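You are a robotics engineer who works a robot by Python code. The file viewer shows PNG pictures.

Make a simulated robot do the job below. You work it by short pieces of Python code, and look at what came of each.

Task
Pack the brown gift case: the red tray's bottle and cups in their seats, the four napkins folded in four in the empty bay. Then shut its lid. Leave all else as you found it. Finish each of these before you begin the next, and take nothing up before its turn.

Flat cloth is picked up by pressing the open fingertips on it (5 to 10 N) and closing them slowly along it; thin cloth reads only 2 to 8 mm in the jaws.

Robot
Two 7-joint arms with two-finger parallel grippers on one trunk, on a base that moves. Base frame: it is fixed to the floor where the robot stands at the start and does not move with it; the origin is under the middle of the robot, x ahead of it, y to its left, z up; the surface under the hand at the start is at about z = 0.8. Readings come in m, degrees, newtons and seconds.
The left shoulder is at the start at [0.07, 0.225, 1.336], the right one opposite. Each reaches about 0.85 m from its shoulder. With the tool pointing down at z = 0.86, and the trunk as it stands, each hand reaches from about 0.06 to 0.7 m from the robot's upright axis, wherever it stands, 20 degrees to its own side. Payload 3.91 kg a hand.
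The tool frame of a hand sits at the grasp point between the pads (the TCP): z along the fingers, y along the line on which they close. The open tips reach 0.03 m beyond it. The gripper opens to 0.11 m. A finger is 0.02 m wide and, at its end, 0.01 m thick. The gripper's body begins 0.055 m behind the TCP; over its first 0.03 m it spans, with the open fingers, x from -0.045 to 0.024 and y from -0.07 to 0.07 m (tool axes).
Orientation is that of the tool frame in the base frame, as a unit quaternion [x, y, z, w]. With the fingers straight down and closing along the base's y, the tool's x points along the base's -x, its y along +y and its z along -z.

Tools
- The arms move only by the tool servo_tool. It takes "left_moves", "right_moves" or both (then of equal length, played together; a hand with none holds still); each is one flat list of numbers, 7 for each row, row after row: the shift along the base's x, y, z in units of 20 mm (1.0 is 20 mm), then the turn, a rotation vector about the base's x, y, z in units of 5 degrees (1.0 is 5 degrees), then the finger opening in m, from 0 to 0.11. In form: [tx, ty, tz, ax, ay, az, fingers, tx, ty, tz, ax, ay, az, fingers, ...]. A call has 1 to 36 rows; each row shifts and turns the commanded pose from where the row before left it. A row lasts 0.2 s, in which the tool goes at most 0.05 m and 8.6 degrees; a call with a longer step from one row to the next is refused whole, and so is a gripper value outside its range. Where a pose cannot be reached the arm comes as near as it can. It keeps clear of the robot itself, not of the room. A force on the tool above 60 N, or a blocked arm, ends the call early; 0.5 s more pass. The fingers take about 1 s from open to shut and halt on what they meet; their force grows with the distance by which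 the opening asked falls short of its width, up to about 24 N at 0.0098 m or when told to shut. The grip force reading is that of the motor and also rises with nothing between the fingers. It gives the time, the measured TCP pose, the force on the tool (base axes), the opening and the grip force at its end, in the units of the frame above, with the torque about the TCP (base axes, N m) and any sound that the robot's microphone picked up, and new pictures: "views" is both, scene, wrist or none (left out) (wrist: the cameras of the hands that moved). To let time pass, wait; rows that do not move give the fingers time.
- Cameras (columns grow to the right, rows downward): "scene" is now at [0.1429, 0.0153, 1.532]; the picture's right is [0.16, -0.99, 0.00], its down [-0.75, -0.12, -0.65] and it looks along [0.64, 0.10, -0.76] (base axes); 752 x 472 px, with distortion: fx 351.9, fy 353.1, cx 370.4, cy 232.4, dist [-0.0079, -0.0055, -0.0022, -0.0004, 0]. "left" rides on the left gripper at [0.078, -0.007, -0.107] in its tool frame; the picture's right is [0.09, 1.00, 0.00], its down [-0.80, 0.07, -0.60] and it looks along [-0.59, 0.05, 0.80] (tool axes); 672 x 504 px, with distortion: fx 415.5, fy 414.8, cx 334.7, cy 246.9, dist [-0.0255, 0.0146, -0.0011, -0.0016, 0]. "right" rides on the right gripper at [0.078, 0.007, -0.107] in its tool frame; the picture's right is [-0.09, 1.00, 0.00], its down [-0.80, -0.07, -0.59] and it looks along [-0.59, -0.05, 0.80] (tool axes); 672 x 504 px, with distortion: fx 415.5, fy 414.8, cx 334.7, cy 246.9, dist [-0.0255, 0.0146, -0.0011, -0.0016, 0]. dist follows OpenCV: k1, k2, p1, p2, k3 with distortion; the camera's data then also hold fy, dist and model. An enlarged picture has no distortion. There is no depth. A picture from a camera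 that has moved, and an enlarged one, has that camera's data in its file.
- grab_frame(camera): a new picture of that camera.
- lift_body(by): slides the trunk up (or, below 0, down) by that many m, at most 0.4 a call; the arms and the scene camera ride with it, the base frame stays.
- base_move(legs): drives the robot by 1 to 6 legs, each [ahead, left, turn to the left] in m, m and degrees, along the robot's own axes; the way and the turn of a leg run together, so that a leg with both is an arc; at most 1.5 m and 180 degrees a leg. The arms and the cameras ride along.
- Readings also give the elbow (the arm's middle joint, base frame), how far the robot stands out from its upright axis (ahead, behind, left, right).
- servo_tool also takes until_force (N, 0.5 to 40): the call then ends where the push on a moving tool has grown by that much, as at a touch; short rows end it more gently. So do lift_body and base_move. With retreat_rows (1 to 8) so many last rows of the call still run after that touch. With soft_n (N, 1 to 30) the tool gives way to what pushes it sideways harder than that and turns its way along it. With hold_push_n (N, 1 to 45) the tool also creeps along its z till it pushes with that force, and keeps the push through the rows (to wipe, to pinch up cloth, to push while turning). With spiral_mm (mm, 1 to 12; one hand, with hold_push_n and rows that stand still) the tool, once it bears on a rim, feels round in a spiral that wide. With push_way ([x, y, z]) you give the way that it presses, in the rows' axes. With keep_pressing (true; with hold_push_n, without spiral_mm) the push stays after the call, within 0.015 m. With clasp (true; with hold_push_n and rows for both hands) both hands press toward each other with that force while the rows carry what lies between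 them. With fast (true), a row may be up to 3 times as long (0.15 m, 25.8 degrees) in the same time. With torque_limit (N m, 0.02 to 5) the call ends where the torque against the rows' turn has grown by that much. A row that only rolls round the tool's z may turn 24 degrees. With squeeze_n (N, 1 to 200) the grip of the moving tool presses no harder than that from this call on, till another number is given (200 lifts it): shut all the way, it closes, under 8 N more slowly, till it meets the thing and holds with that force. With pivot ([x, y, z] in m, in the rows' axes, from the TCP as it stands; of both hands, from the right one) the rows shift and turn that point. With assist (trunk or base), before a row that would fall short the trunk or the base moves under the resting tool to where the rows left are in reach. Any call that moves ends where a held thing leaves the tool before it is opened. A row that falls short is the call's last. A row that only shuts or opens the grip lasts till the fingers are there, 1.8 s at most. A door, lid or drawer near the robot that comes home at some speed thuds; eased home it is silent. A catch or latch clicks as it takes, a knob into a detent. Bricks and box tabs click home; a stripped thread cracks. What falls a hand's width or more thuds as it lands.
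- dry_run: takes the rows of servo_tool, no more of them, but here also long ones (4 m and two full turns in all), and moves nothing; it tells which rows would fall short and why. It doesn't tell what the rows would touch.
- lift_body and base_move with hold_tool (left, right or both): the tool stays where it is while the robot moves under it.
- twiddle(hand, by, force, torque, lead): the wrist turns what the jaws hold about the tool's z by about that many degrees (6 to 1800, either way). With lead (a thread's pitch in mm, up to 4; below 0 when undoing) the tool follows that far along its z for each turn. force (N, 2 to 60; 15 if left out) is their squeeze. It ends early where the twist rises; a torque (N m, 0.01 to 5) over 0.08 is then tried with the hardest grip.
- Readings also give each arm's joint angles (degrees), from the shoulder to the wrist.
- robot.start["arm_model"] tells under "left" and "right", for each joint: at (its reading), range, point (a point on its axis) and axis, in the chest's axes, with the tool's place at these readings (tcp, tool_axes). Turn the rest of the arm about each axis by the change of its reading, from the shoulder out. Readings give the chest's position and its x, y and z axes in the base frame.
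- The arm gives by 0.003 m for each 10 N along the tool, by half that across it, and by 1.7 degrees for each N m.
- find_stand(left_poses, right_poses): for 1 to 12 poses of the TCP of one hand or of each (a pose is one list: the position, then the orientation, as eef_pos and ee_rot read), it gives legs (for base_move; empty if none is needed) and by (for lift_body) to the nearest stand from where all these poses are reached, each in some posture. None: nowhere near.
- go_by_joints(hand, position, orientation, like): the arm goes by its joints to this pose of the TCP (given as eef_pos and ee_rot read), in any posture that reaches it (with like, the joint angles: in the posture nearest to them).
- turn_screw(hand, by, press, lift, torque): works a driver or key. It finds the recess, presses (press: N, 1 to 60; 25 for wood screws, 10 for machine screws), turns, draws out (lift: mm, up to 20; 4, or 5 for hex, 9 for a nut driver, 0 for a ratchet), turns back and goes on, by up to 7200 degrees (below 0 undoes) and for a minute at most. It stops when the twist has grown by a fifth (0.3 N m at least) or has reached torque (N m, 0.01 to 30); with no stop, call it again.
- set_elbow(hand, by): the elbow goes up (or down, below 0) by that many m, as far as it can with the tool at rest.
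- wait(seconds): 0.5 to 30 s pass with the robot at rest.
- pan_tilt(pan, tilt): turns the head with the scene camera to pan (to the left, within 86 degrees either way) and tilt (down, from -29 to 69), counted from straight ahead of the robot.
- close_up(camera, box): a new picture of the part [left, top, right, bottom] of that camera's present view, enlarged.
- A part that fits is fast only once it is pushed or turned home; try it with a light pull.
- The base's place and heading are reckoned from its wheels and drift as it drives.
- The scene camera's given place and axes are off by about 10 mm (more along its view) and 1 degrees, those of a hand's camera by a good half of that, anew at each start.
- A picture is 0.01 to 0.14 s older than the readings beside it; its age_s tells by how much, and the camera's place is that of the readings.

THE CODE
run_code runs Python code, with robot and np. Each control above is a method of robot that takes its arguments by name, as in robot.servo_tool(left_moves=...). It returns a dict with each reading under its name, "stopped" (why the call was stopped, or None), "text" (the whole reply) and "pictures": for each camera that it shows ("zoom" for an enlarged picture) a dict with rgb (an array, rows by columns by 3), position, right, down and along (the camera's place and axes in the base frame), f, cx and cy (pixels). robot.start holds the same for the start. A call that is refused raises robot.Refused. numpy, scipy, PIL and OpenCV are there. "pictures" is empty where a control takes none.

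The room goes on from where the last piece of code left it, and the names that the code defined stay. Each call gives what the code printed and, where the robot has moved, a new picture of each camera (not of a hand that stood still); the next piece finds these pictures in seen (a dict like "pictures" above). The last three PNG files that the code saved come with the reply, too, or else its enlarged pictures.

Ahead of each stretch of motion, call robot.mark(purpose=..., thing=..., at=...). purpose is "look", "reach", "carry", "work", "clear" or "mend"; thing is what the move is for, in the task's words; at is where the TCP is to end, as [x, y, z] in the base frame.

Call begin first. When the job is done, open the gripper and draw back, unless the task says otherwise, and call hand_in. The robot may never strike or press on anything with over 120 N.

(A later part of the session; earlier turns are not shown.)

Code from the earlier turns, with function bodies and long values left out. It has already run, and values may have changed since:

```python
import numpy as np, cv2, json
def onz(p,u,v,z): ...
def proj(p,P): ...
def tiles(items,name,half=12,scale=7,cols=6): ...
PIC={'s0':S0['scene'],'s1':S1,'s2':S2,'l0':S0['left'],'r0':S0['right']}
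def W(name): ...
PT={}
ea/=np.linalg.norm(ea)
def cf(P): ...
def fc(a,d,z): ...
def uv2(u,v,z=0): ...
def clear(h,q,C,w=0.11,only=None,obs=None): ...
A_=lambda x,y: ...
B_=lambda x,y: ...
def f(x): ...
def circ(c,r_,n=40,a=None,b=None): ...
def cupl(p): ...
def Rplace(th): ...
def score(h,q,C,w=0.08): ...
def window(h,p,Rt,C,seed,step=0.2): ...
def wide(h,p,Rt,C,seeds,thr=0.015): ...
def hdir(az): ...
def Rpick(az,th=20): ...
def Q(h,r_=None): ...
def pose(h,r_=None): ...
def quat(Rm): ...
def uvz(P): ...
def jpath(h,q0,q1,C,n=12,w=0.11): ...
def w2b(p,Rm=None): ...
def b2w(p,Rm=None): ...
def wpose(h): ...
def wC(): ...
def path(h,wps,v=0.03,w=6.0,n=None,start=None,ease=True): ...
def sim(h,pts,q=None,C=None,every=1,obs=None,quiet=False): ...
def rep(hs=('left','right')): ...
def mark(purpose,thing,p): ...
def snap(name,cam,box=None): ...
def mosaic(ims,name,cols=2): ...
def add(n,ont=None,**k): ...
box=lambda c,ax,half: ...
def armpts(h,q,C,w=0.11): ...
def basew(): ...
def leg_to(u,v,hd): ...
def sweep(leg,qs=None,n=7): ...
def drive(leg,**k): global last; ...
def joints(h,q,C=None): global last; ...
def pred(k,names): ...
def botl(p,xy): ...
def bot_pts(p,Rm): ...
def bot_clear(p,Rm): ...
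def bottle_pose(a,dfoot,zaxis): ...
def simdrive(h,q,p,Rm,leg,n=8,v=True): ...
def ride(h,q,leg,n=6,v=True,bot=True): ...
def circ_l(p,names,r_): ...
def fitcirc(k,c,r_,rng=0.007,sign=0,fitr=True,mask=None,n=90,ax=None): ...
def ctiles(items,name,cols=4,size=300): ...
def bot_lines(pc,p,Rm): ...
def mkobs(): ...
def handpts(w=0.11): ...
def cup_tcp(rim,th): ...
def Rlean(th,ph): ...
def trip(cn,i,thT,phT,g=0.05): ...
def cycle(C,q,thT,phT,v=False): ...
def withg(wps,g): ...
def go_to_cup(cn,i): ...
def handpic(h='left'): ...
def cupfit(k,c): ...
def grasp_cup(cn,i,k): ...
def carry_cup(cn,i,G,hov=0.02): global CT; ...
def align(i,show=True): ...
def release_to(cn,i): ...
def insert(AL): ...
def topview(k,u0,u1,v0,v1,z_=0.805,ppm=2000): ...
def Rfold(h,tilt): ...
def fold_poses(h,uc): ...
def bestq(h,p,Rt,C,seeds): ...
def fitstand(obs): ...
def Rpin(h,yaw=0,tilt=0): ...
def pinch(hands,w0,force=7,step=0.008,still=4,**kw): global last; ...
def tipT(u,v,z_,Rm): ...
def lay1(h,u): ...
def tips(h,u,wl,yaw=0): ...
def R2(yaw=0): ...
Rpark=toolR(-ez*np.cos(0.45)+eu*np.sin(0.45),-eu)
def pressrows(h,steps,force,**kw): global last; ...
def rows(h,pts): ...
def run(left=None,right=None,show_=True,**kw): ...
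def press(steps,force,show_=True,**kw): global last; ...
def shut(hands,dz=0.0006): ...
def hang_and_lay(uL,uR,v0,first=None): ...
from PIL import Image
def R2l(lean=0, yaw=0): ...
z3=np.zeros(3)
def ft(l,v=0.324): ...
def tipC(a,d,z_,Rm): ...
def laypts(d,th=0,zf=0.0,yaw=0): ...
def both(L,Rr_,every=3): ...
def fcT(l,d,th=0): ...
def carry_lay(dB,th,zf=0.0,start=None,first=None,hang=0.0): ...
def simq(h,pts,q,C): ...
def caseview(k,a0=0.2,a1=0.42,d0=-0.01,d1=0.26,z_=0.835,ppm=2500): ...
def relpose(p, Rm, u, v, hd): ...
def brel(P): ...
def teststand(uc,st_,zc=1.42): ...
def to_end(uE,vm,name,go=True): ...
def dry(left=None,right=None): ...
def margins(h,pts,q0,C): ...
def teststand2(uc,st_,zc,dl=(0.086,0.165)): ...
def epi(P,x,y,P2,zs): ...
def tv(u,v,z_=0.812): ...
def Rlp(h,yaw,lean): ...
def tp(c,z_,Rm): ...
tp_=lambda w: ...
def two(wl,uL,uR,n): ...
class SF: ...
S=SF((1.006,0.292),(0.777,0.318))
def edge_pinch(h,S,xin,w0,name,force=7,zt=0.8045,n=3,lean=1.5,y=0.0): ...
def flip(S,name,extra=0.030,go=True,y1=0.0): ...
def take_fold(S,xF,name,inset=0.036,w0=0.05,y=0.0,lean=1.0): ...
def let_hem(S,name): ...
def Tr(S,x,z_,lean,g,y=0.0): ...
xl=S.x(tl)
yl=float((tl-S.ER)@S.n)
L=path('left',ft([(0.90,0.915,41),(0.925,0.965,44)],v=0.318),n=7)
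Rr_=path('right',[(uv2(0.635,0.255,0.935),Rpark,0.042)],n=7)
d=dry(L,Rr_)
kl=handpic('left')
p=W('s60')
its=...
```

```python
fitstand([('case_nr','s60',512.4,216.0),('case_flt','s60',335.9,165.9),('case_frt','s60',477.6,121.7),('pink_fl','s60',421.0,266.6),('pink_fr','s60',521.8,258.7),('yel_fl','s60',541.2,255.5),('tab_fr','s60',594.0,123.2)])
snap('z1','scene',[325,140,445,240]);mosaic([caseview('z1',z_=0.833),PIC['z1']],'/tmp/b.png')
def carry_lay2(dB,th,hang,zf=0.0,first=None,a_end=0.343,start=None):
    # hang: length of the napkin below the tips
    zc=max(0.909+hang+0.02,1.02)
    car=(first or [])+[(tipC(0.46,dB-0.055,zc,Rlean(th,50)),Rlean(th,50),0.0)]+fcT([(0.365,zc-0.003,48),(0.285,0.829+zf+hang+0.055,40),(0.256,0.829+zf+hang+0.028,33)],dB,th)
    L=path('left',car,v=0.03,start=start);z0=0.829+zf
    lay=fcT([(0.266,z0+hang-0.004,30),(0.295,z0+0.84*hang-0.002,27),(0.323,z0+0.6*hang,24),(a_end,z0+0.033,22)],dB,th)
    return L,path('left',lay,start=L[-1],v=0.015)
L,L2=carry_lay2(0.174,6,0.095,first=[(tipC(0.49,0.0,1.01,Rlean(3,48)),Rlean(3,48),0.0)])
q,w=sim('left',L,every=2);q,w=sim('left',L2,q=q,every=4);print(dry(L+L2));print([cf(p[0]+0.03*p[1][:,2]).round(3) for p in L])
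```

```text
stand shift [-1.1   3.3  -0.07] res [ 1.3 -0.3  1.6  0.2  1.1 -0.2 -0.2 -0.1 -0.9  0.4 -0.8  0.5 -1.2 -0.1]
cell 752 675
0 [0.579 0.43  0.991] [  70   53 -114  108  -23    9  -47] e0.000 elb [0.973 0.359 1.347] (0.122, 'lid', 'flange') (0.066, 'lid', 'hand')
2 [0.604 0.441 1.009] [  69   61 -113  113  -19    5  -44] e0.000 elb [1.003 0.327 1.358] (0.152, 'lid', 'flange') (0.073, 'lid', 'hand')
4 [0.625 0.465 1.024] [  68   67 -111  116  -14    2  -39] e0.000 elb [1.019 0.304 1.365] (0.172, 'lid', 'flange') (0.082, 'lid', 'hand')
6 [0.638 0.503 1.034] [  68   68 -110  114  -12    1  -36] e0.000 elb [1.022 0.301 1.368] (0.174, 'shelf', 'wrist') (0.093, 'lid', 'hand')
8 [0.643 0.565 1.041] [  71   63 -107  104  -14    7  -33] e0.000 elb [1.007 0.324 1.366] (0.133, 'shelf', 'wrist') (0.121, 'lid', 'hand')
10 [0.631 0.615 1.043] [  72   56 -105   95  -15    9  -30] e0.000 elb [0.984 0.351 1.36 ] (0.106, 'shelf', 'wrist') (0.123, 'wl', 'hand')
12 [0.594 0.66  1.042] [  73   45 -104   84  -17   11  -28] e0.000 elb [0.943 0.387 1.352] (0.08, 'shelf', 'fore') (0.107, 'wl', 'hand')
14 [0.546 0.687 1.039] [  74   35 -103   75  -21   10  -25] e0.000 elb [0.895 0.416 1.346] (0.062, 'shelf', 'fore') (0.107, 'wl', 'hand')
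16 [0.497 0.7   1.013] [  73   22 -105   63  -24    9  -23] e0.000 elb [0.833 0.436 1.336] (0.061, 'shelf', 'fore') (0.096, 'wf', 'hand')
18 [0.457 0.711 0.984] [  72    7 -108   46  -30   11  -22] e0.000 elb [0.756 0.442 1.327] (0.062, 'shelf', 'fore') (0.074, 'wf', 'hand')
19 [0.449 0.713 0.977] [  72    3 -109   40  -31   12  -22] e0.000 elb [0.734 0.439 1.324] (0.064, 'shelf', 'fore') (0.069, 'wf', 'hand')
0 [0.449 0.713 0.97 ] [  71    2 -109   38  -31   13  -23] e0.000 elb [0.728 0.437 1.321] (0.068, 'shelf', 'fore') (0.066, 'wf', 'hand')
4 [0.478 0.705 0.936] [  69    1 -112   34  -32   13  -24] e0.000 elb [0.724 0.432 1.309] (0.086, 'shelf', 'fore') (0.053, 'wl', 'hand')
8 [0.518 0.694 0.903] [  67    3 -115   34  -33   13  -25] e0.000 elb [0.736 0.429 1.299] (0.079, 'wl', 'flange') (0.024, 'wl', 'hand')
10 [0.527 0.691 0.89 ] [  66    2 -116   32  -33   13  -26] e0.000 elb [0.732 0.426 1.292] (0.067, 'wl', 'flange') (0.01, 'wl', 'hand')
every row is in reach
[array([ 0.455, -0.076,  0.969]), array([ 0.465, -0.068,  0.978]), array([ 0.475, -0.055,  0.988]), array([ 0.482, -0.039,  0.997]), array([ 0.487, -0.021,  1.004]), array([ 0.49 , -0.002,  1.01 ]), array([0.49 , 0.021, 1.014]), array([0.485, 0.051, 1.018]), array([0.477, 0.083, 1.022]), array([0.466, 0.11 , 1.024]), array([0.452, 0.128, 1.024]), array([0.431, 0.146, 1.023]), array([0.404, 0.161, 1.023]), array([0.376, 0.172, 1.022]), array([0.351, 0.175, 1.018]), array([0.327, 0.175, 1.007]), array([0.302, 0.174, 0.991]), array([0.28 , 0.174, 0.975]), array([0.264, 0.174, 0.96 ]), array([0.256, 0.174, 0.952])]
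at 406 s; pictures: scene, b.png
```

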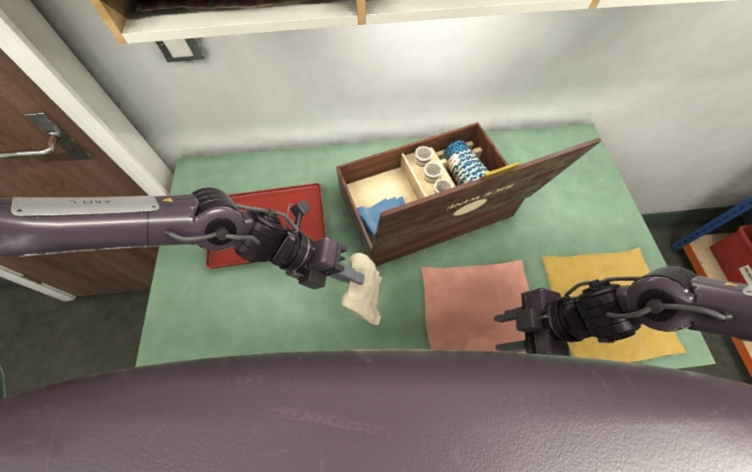

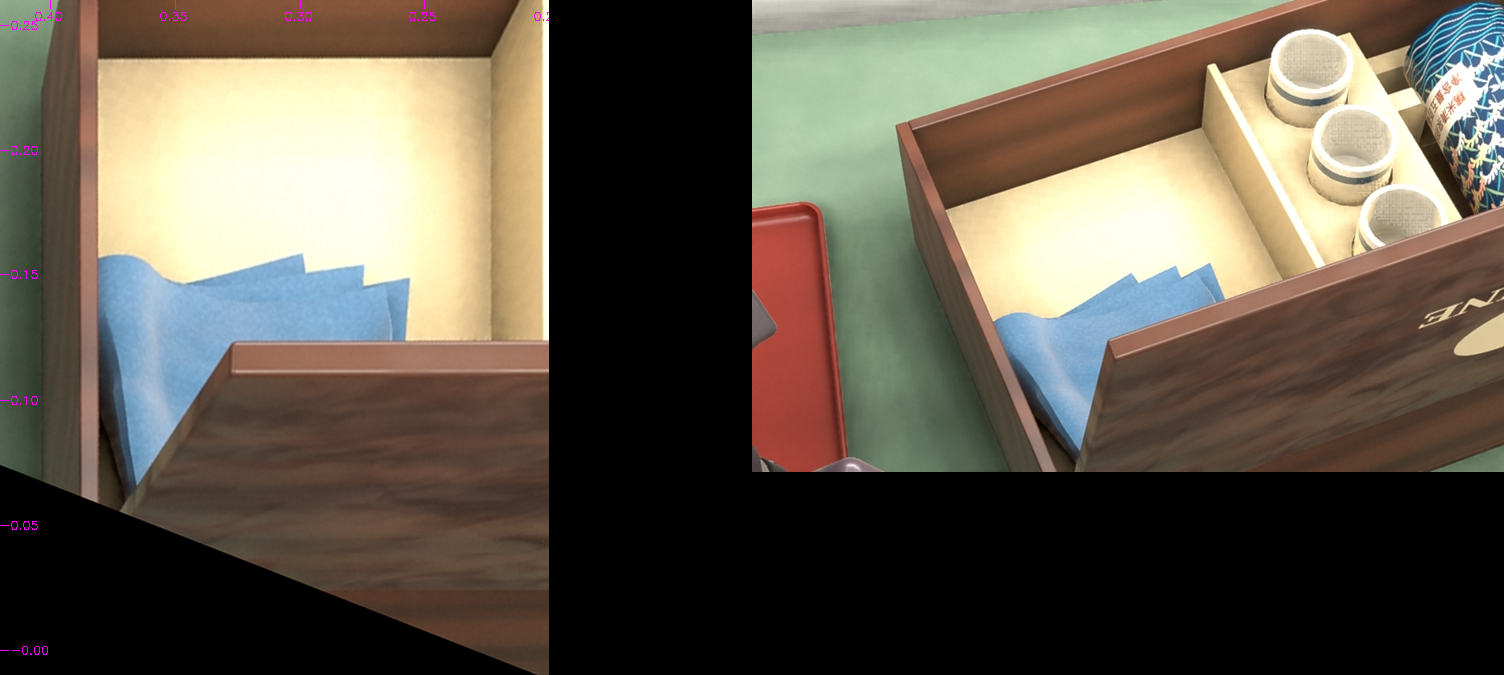

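```python
L,L2=carry_lay2(0.168,6,0.095,first=[(tipC(0.468,0.0,1.01,Rlean(3,48)),Rlean(3,48),0.0)])
r_=simq('left',L+L2,Q('left'),wC());d=dry(L+L2);print(r_[1:],d);assert d.startswith('every') and r_[2][0]>0.03
mark('carry','cream napkin',L2[-1][0]);run(L,None)
kl=handpic('left');snap('z1','scene',[335,110,465,220]);mosaic([PIC['z1']],'/tmp/b.png',cols=1)
```

```text
(np.float64(0.0), (0.061, 'shelf', 'fore'), (0.01, 'wl', 'hand'), array([  66,    0, -115,   34,  -33,   -3,  -47]), array([  73,   64, -103,  115,  -11,   13,  -22])) every row is in reach
t 410.9 stopped None chest z 1.4223
left uvz [0.446 0.707 0.977] case [0.2716 0.1643 0.9771] F [-1.6, -1.2, -2.6] T [0.05, -0.18, 0.13] w 0.0032 gf 23.7 
   q [71.8, 5.3, -106.4, 45.0, -32.0, 8.1, -22.6] elb [0.749 0.441 1.324] [(0.064, 'shelf', 'fore'), (0.133, 'lid', 'fore')]
  >> left joints allow a turn about the tool's z of: [180.0, -290.0]
   err mm [-0.6 -0.5  0.1] deg [0.  0.2 0.2]
cell 752 472
at 411 s; pictures: scene, left, b.png
```

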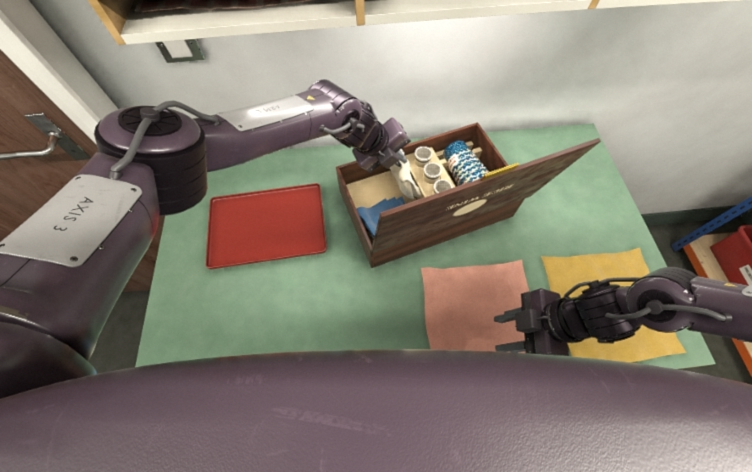

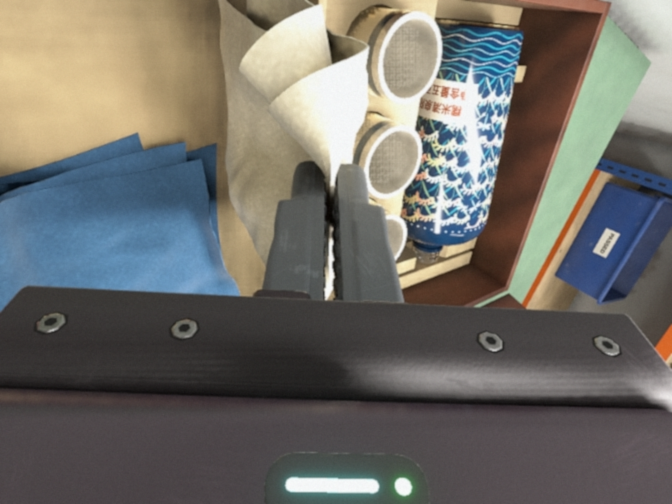

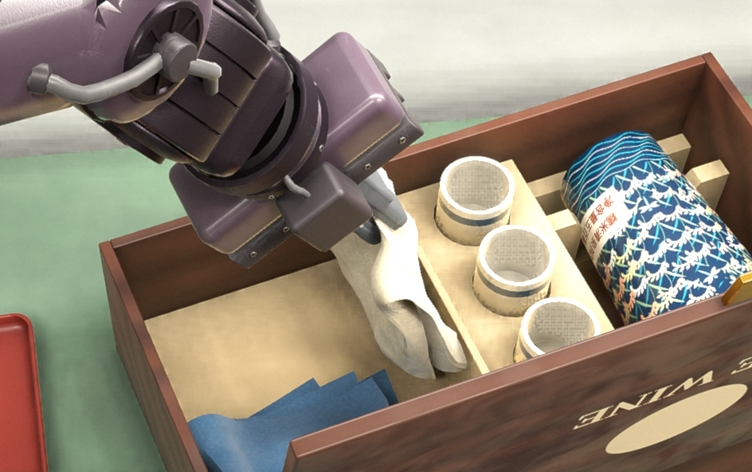

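```python
z0=0.829;hang=0.095
L2=path('left',fcT([(0.27,z0+hang-0.002,30),(0.298,z0+0.84*hang-0.002,27),(0.324,z0+0.6*hang,24),(0.342,z0+0.035,22)],0.168,6),v=0.014)
d=dry(L2);assert d.startswith('every');run(L2,None)
kl=handpic('left');snap('z1','scene',[325,125,455,235]);mosaic([PIC['z1']],'/tmp/b.png',cols=1)
```

```text
t 413.6 stopped None chest z 1.4223
left uvz [0.526 0.686 0.891] case [0.3538 0.1654 0.8913] F [-1.9, -0.1, -1.1] T [0.05, -0.26, 0.06] w 0.0032 gf 23.9 
   q [66.2, 5.6, -112.4, 38.7, -33.6, 7.9, -27.1] elb [0.752 0.429 1.295] [(0.071, 'wl', 'flange'), (0.104, 'wf', 'flange')]
  >> left joints allow a turn about the tool's z of: [170.0, -310.0]
   err mm [ 0.6  0.6 -0.4] deg [-0.1 -0.4 -0.1]
cell 752 472
at 414 s; pictures: scene, left, b.png
```

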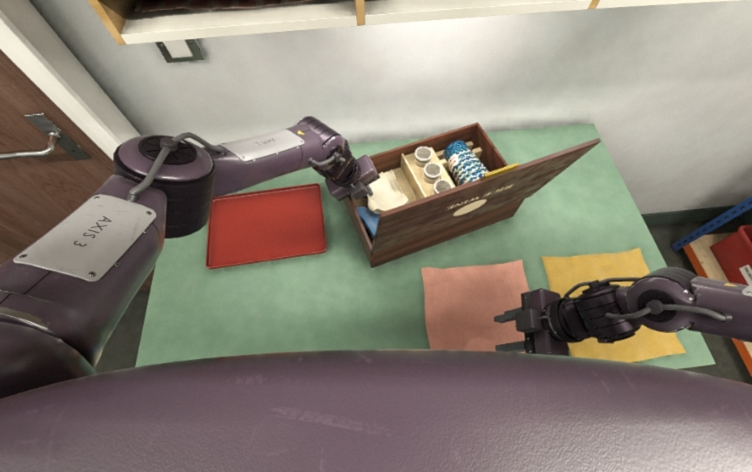

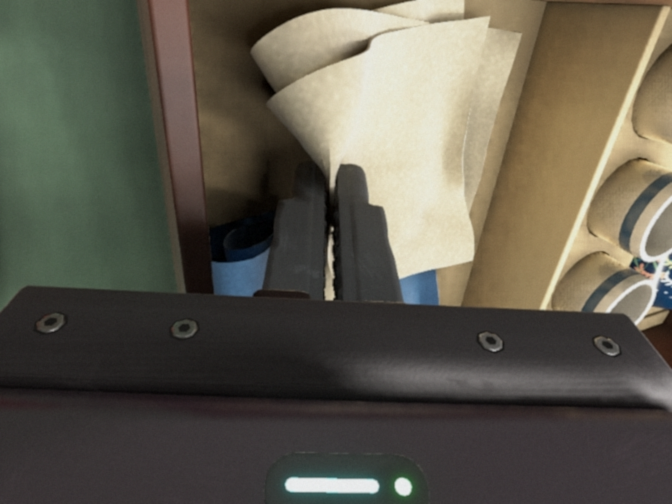

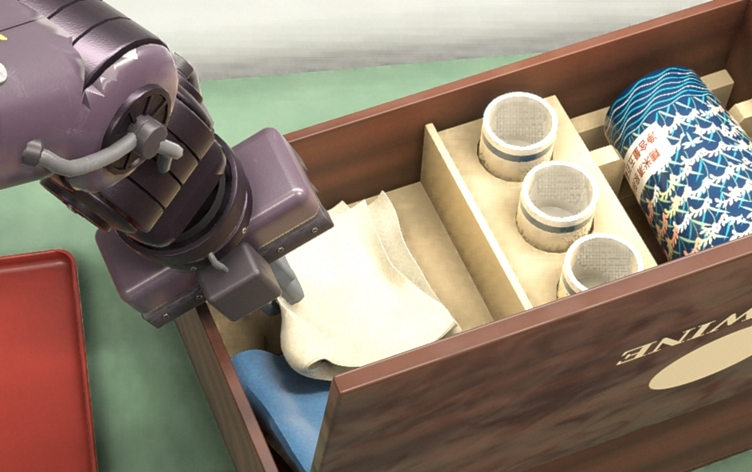

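```python
def let_bay(name,th=6):
    pl,Rl=wpose('left');ry=Rl[:,1]*np.sign(-Rl[:,1]@ea)
    L=[(pl+0.002*ry,Rl,0.014),(pl+0.004*ry,Rl,0.02)]
    L+=path('left',[(pl+0.004*ry-0.04*Rl[:,2],Rl,0.022),(pl+0.004*ry-0.085*Rl[:,2],Rlean(th,25),0.03)],start=L[-1],v=0.02)
    r_=simq('left',L,Q('left'),wC());d=dry(L);print(r_[1:],d);assert d.startswith('every') and r_[2][0]>0.02
    mark('clear',name,L[-1][0]);run(L,None)
let_bay('cream napkin')
kl=handpic('left');snap('z1','scene',[325,140,445,240]);mosaic([caseview('z1',z_=0.84),PIC['z1']],'/tmp/b.png')
```

```text
(np.float64(0.0), (0.061, 'shelf', 'fore'), (0.005, 'wl', 'hand'), array([  66,    3, -113,   35,  -37,    2,  -28]), array([  75,   22, -108,   65,  -34,   10,  -23])) every row is in reach
t 416.9 stopped None chest z 1.4219
left uvz [0.551 0.669 0.971] case [0.3826 0.1553 0.971 ] F [-1.7, -2.0, -1.9] T [0.23, -0.18, 0.12] w 0.029 gf 0.0 
   q [76.0, 22.5, -109.7, 67.0, -37.0, 1.8, -21.8] elb [0.839 0.44  1.347] [(0.059, 'shelf', 'fore'), (0.137, 'lid', 'flange')]
  >> left joints allow a turn about the tool's z of: [180.0, -290.0]
   err mm [-0.5  0.8 -0.1] deg [ 0.3  0.4 -0.1]
cell 752 675
at 417 s; pictures: scene, left, b.png
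```

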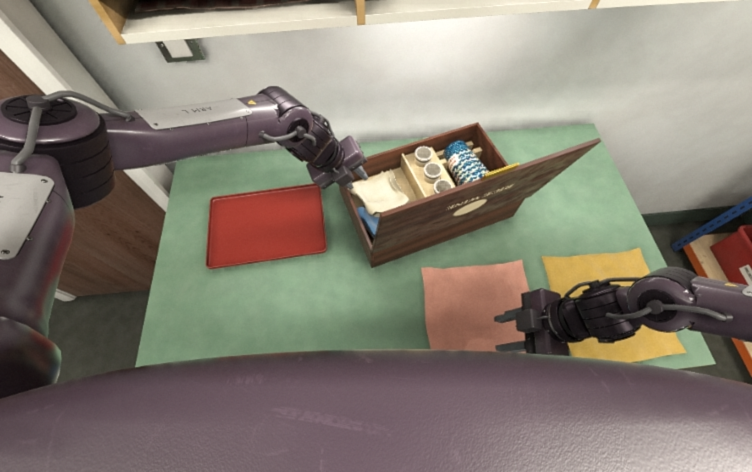

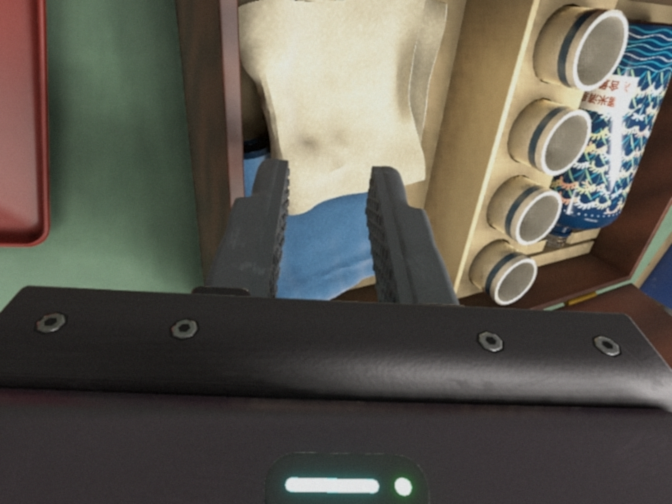

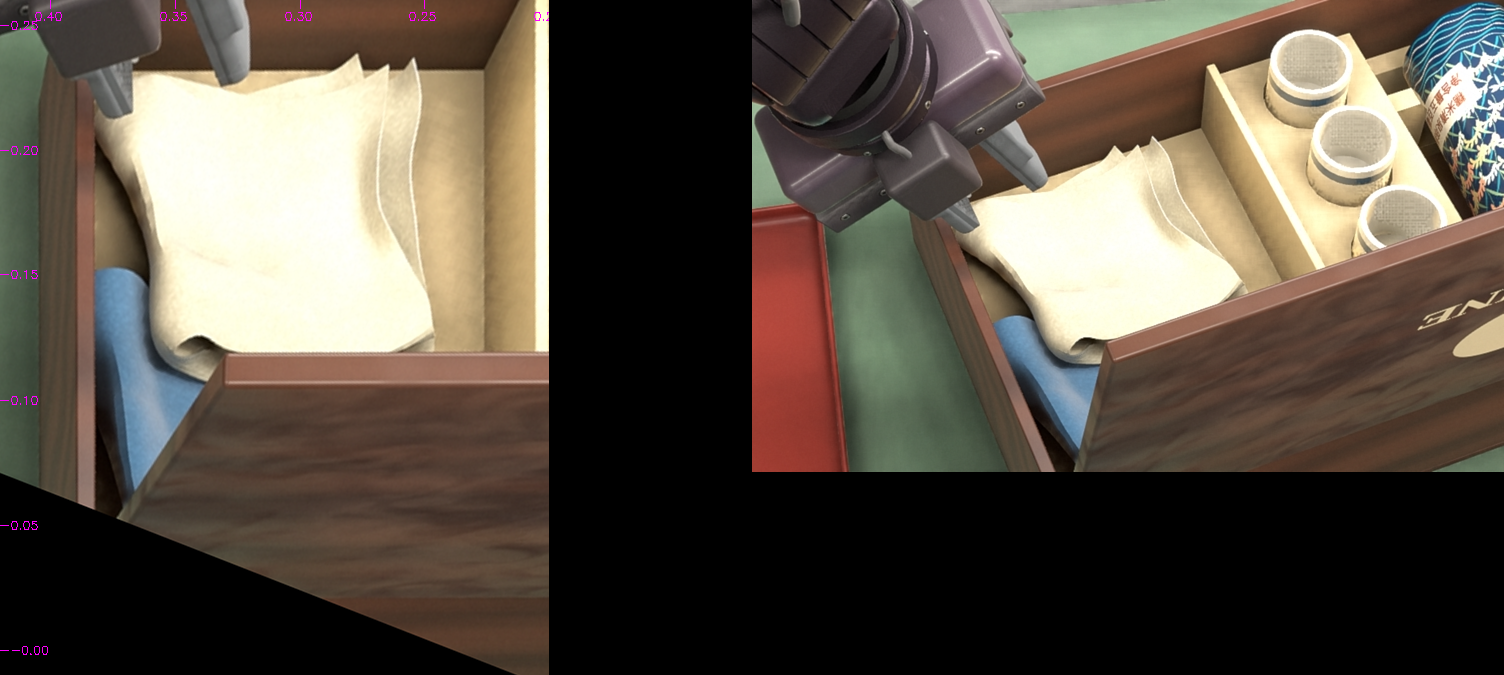

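```python
snap('z2','left',[220,0,450,300])
ims=[]
for z_ in (0.845,0.865):
    ims+= [caseview('z1',z_=z_,ppm=1800),caseview('z2',z_=z_,ppm=1800)]
mosaic(ims,'/tmp/b.png',cols=4);mosaic([PIC['z2']],'/tmp/a.png',cols=1)
```

```text
cell 395 486
cell 672 506
at 417 s; pictures: b.png, a.png
```

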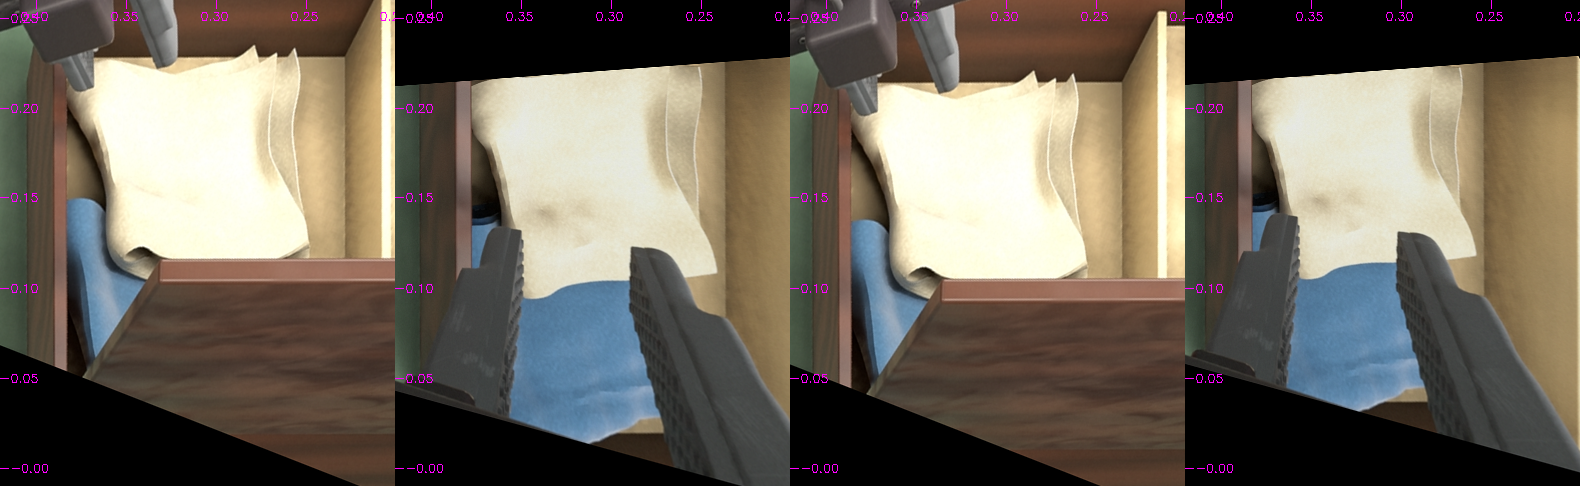

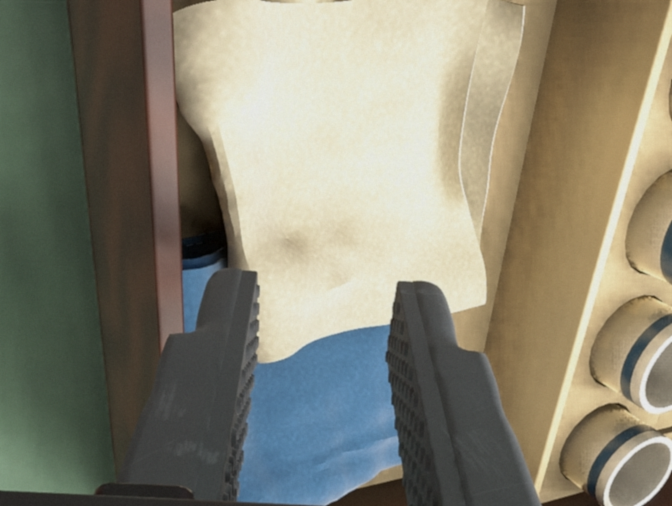

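```python
ST=(0.32,0.03,-3)
teststand2(0.286,ST,1.42)
tl=relpose(uv2(0.385,0.315,0.90),Rpin('left'),*ST);tr=relpose(uv2(0.183,0.315,0.90),Rpin('right'),*ST);print(uvz(tl[0]),uvz(tr[0]))
L=path('left',[(uv2(0.635,0.60,0.985),R2l(22,25),0.035),(uv2(0.645,0.47,0.95),R2l(10,60),0.04),(tl[0],tl[1],0.042)],v=0.032)
Rr_=path('right',[(tr[0],tr[1],0.042)],n=len(L))
print(len(L),both(L,Rr_,0),dry(L,Rr_));a=simq('left',L,Q('left'),wC());b=simq('right',Rr_,Q('right'),wC());print(a[1:],b[1:])
for h,q in (('left',a[0]),('right',b[0])): print(ride(h,q,leg_to(*ST),v=False)[1],[clear(h,q,ride(h,q,list(np.array(leg_to(*ST))*s),v=False)[0],0.04,'arm')[0] for s in (0.25,0.5,0.75,1)])
```

```text
(0.32, 0.03, -3) 1.42
   lay 0.086 ('e0.000', (0.047, 'lid'), 'j3:33', 'q4>61')
   lay 0.165 ('e0.000', (0.044, 'shelf'), 'j4:22', 'q4>24')
   f1 left ('e0.000', (0.042, 'lid'), 'j5:17', 'q4>86')
   f1 right ('e0.000', (0.116, 'lid'), 'j3:1', 'q4>89')
   f2 ('e0.000', (0.09, 'table'), 'j5:20', 'q4>66')
   pick ('e0.000', (0.073, 'lid'), 'j2:28', 'q4>78')
[0.601 0.356 0.9  ] [0.399 0.348 0.9  ]
17 0.10999748978115534 every row is in reach
(np.float64(0.0), (0.059, 'shelf', 'fore'), (0.028, 'wl', 'hand'), array([  56,   25, -110,   69,  -63,  -36,  -21]), array([  78,   46, -106,  106,  -37,    2,   72])) (np.float64(0.0), (0.061, 'lid', 'wrist'), (0.066, 'table', 'hand'), array([  50,   38, -105,  106,  -62,  -36,   28]), array([  54,   79, -103,  117,  -28,   -7,   59]))
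(0.034, 'lid', 'wrist') [(0.041, 'lid', 'wrist'), (0.035, 'lid', 'wrist'), (0.055, 'lid', 'fore'), (0.074, 'lid', 'fore')]
(0.061, 'lid', 'wrist') [(0.082, 'tab', 'wrist'), (0.104, 'tab', 'wrist'), (0.127, 'tab', 'wrist'), (0.15, 'lid', 'wrist')]
at 417 s; pictures: scene
```

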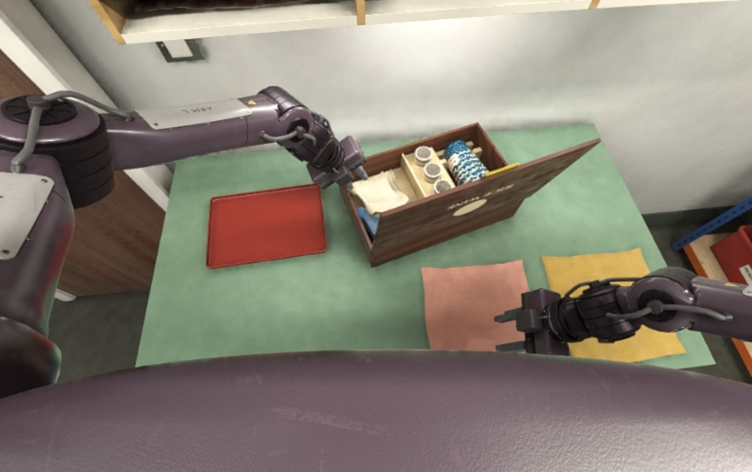

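```python
tl=relpose(uv2(0.385,0.295,0.90),Rpin('left'),*ST);tr=relpose(uv2(0.183,0.295,0.90),Rpin('right'),*ST)
L=path('left',[(uv2(0.635,0.60,0.985),R2l(22,25),0.035),(uv2(0.645,0.46,0.95),R2l(10,60),0.04),(tl[0],tl[1],0.042)],v=0.032)
Rr_=path('right',[(tr[0],tr[1],0.042)],n=len(L))
d=dry(L,Rr_);assert d.startswith('every')
mark('reach','pink napkin',uv2(0.385,0.375,0.84));run(L,Rr_)
leg=leg_to(*ST);w=min(ride(h,Q(h),leg,n=9,v=False)[1] for h in ('left','right'));print(w)
assert w[0]>0.035
drive(leg);rep(['left','right'])
snap('s70','scene');p=W('s70')
its=[(n,p,*proj(p,PT[n])[0]) for n in ('case_nl','case_nr','case_flt','case_frt','pink_fl','pink_fr','yel_fl','yel_fr','lid_lt','tab_fr')]
print([(n,round(float(u),1),round(float(v),1)) for n,_,u,v in its])
tiles(its,'/tmp/a.png',half=12,scale=9,cols=5)
```

```text
t 421.7 stopped None chest z 1.4217
left uvz [0.602 0.337 0.9  ] case [ 0.5218 -0.1504  0.9005] F [0.2, -0.4, -0.2] T [-0.02, 0.01, -0.01] w 0.0399 gf 0.1 
   q [55.2, 28.9, -107.4, 106.3, -63.7, -38.9, 75.8] elb [0.875 0.389 1.262] [(0.084, 'lid', 'wrist'), (0.18, 'shelf', 'upper')]
right uvz [0.4   0.327 0.9  ] case [ 0.3299 -0.214   0.9005] F [2.0, 0.1, 0.4] T [-0.07, 0.33, 0.05] w 0.0437 gf 0.0 
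   q [51.5, 39.8, -102.4, 109.3, -61.1, -39.7, 59.3] elb [0.125 0.287 1.267] [(0.083, 'lid', 'wrist'), (0.093, 'tab', 'wrist')]
  >> left joints allow a turn about the tool's z of: [270.0, -120.0]
  >> right joints allow a turn about the tool's z of: [320.0, -250.0]
   err mm [ 0.5 -0.3  0.5] deg [ 0.1 -0.2 -0.2]
   err mm [-0.4 -0.1  0.5] deg [ 0.  -0.3  0. ]
(0.053, 'lid', 'wrist')
stand 7 [0.313 0.032] -2.8 None
t 424.1 stopped None chest z 1.4217
left uvz [0.378 0.296 0.9  ] case [ 0.3173 -0.2501  0.9002] F [0.0, 0.2, -0.7] T [-0.06, 0.05, 0.05] w 0.0399 gf 0.0 
   q [55.2, 28.8, -107.4, 106.2, -63.6, -38.9, 75.7] elb [0.654 0.335 1.262] [(0.089, 'lid', 'fore'), (0.12, 'tab', 'wrist')]
right uvz [0.176 0.296 0.9  ] case [ 0.1227 -0.305   0.9001] F [0.2, -1.1, 0.6] T [0.01, -0.01, 0.02] w 0.0437 gf 0.1 
   q [51.5, 39.7, -102.4, 109.1, -61.3, -39.7, 59.4] elb [-0.099  0.268  1.267] [(0.172, 'lid', 'wrist'), (0.181, 'tab', 'wrist')]
[('case_nl', 285.4, 256.9), ('case_nr', 432.7, 213.1), ('case_flt', 256.4, 156.9), ('case_frt', 402.8, 118.5), ('pink_fl', 333.0, 258.7), ('pink_fr', 433.3, 255.5), ('yel_fl', 453.4, 253.2), ('yel_fr', 553.7, 249.3), ('lid_lt', 241.9, 200.7), ('tab_fr', 530.1, 124.7)]
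at 424 s; pictures: scene, right, left, a.png
```

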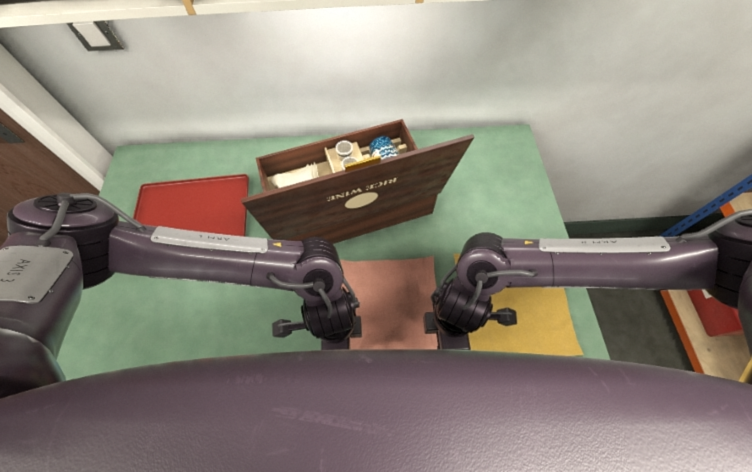

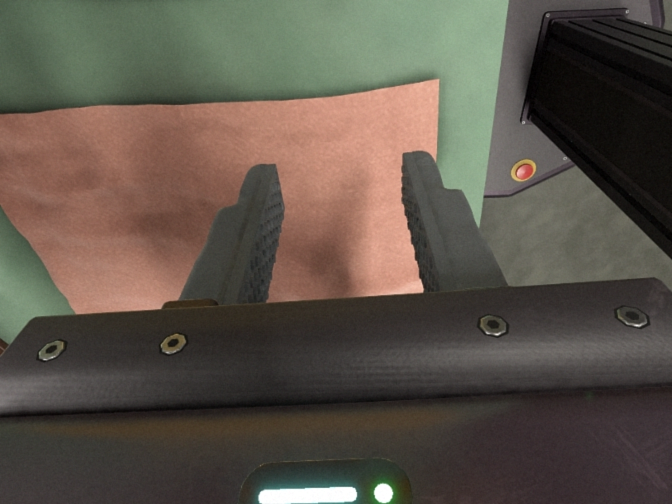

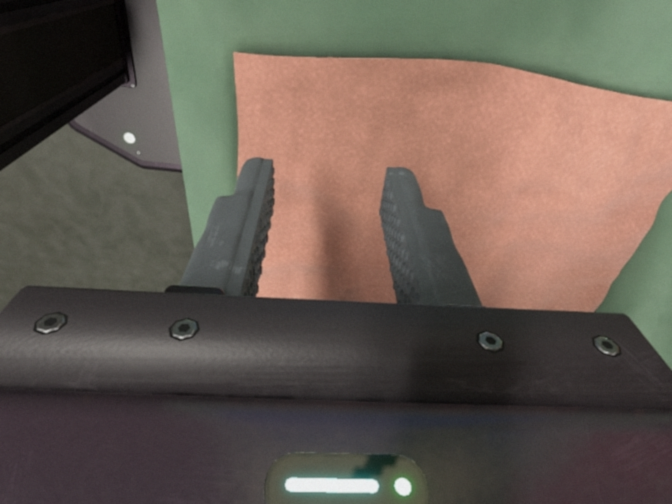

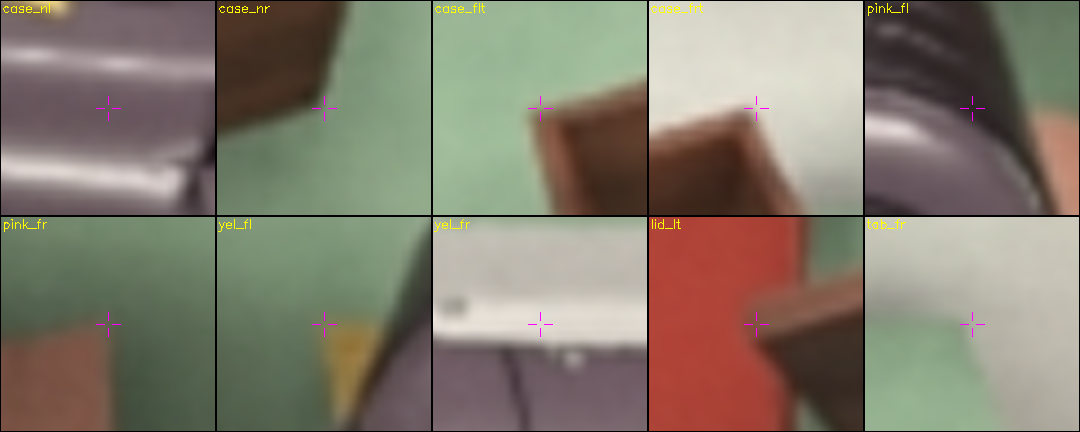

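```python
fitstand([('case_nr','s70',432.1,212.6),('case_flt','s70',255.0,157.5),('case_frt','s70',402.2,118.5),('pink_fr','s70',433.3,255.1),('yel_fl','s70',452.8,252.8),('tab_fr','s70',528.9,124.2)])
kl=handpic('left');kr=handpic('right')
mosaic([topview(kl,0.28,0.45,0.22,0.53,ppm=2400),topview('s70',0.13,0.45,0.22,0.53,ppm=2400),topview(kr,0.12,0.29,0.22,0.53,ppm=2400)],'/tmp/b.png',cols=3)
print(uvz(onz(W(kl),234,53,0.805)),uvz(onz(W(kr),439,79,0.805)),uvz(PT['pink_fl']),uvz(PT['pink_fr']))
Image.fromarray(np.hstack([topview(kl,0.28,0.45,0.22,0.53,ppm=2400),topview('s70',0.13,0.45,0.22,0.53,ppm=2400),topview(kr,0.12,0.29,0.22,0.53,ppm=2400)])).save('/tmp/b.png')
```

```text
stand shift [ 0.73  1.63 -0.31] res [ 0.   0.7  1.3 -0.2 -1.2 -0.2 -0.9  0.3  0.6  0.2  0.1 -0.5]
cell 768 744
[0.409 0.251 0.805] [0.163 0.248 0.805] [0.404 0.505 0.806] [0.155 0.501 0.806]
at 424 s; pictures: b.png
```

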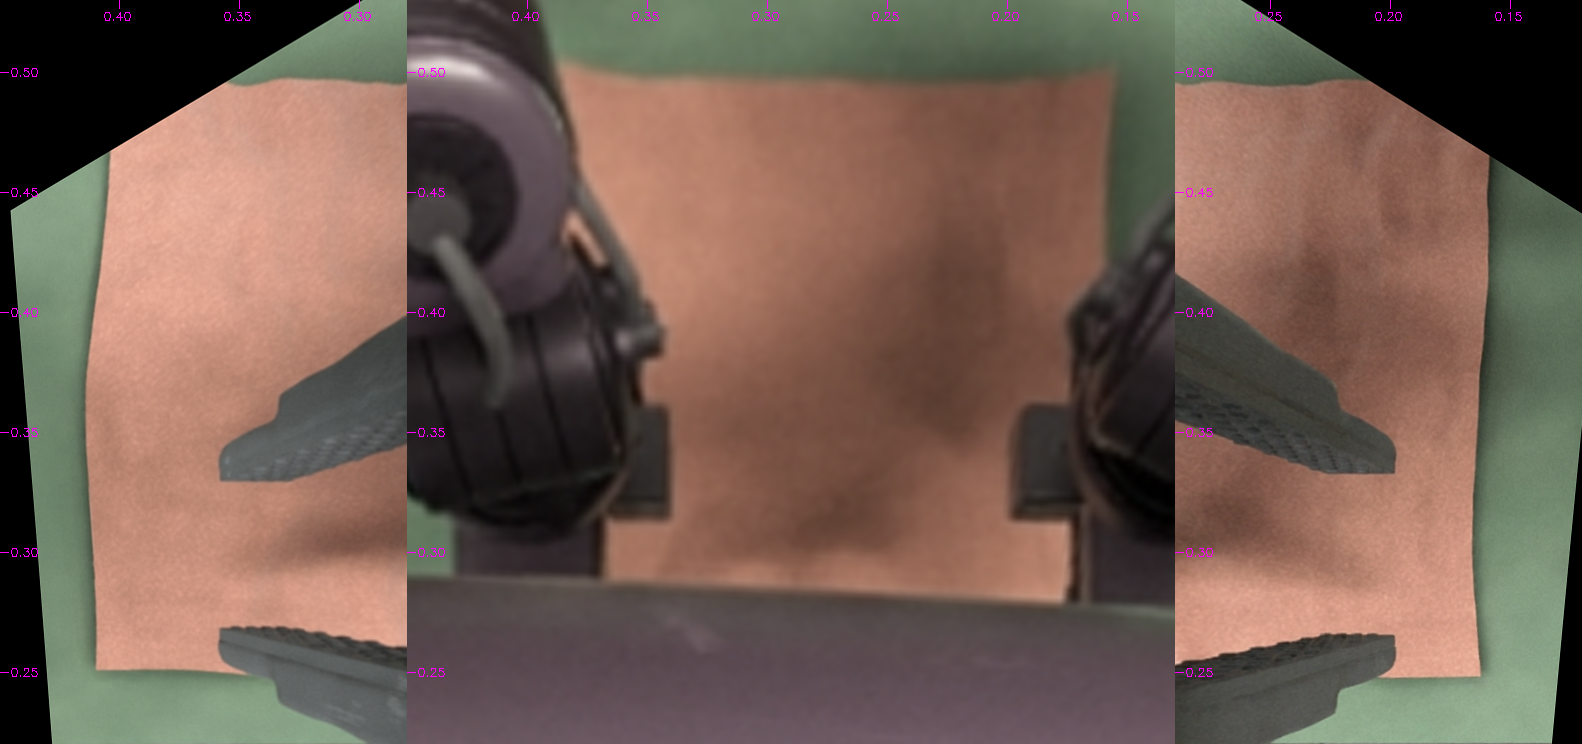

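```python
def mid_pinch(uL,uR,vL,vR,name,w0=0.044):
    L=path('left',[(uv2(uL,vL-0.004,0.868),Rpin('left',-1),w0),(uv2(uL,vL,0.8345),Rpin('left',-1),w0)],v=0.025)
    Rr_=path('right',[(uv2(uR,vR-0.004,0.868),Rpin('right',-1),w0),(uv2(uR,vR,0.8345),Rpin('right',-1),w0)],n=len(L))
    a=simq('left',L,Q('left'),wC());b=simq('right',Rr_,Q('right'),wC());d=dry(L,Rr_);print(d,a[1:],b[1:])
    assert d.startswith('every') and min(a[2][0],b[2][0])>0.02
    mark('reach',name,L[-1][0]);run(L,Rr_)
    mark('work',name,uv2(uL,vL,0.832))
    st=[(z3,w0)]*6+[(z3,float(g)) for g in np.linspace(w0-0.004,0.014,7)]+[(z3,0.014)]
    press({'left':st,'right':st},8)
    kl=handpic('left');kr=handpic('right')
    mosaic([topview(kl,uL-0.085,uL+0.065,0.22,0.53,ppm=2400),topview(kr,uR-0.065,uR+0.085,0.22,0.53,ppm=2400)],'/tmp/a.png')
mid_pinch(0.388,0.186,0.377,0.373,'pink napkin')
```

```text
every row is in reach (np.float64(0.0), (0.033, 'lid', 'fore'), (0.0, 'table', 'hand'), array([  54,   25, -108,   84,  -63,  -37,   56]), array([  58,   29, -106,  104,  -52,  -28,   73])) (np.float64(0.0), (0.107, 'lid', 'wrist'), (0.0, 'table', 'hand'), array([  51,   29, -102,   84,  -62,  -38,   47]), array([  54,   38, -100,  106,  -54,  -30,   59]))
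t 425.9 stopped None chest z 1.4227
left uvz [0.389 0.377 0.834] case [ 0.3059 -0.1689  0.834 ] F [0.0, 0.7, -0.5] T [-0.07, 0.06, 0.05] w 0.043 gf 0.1 
   q [54.2, 25.0, -108.2, 84.4, -51.9, -28.7, 56.8] elb [0.636 0.339 1.254] [(0.036, 'lid', 'fore'), (0.079, 'tab', 'wrist')]
right uvz [0.187 0.373 0.834] case [ 0.113  -0.2277  0.8342] F [0.8, 0.4, 1.7] T [-0.12, 0.1, -0.01] w 0.0437 gf 0.1 
   q [49.8, 29.3, -100.9, 84.5, -53.6, -31.2, 46.3] elb [-0.052  0.286  1.245] [(0.115, 'lid', 'wrist'), (0.13, 'table', 'flange')]
  >> left joints allow a turn about the tool's z of: [250.0, -280.0]
  >> right joints allow a turn about the tool's z of: [280.0, -250.0]
   err mm [ 0.7  0.9 -0.5] deg [-0.2  0.   0.1]
   err mm [ 0.4  1.4 -0.3] deg [0.  0.2 0.1]
t 430.5 stopped None chest z 1.4229
left uvz [0.389 0.377 0.832] case [ 0.3054 -0.1691  0.8319] F [-0.8, 0.6, 9.7] T [0.12, 0.03, -0.03] w 0.0154 gf 2.7 
   q [53.9, 24.8, -108.2, 83.7, -51.3, -28.8, 56.0] elb [0.634 0.339 1.253] [(0.037, 'lid', 'fore'), (0.081, 'tab', 'wrist')]
right uvz [0.188 0.374 0.831] case [ 0.1132 -0.2269  0.8311] F [-1.0, 0.3, 10.3] T [-0.13, 0.02, 0.02] w 0.015 gf 2.9 
   q [49.5, 28.9, -101.0, 83.5, -53.0, -31.1, 45.7] elb [-0.05   0.285  1.243] [(0.117, 'lid', 'wrist'), (0.127, 'table', 'flange')]
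  >> left_mean force: [-0.23, 0.7, 7.48]
  >> right_mean force: [-0.68, 0.1, 6.78]
  >> left joints allow a turn about the tool's z of: [250.0, -280.0]
  >> right joints allow a turn about the tool's z of: [280.0, -250.0]
cell 360 744
at 431 s; pictures: scene, right, left, a.png
```

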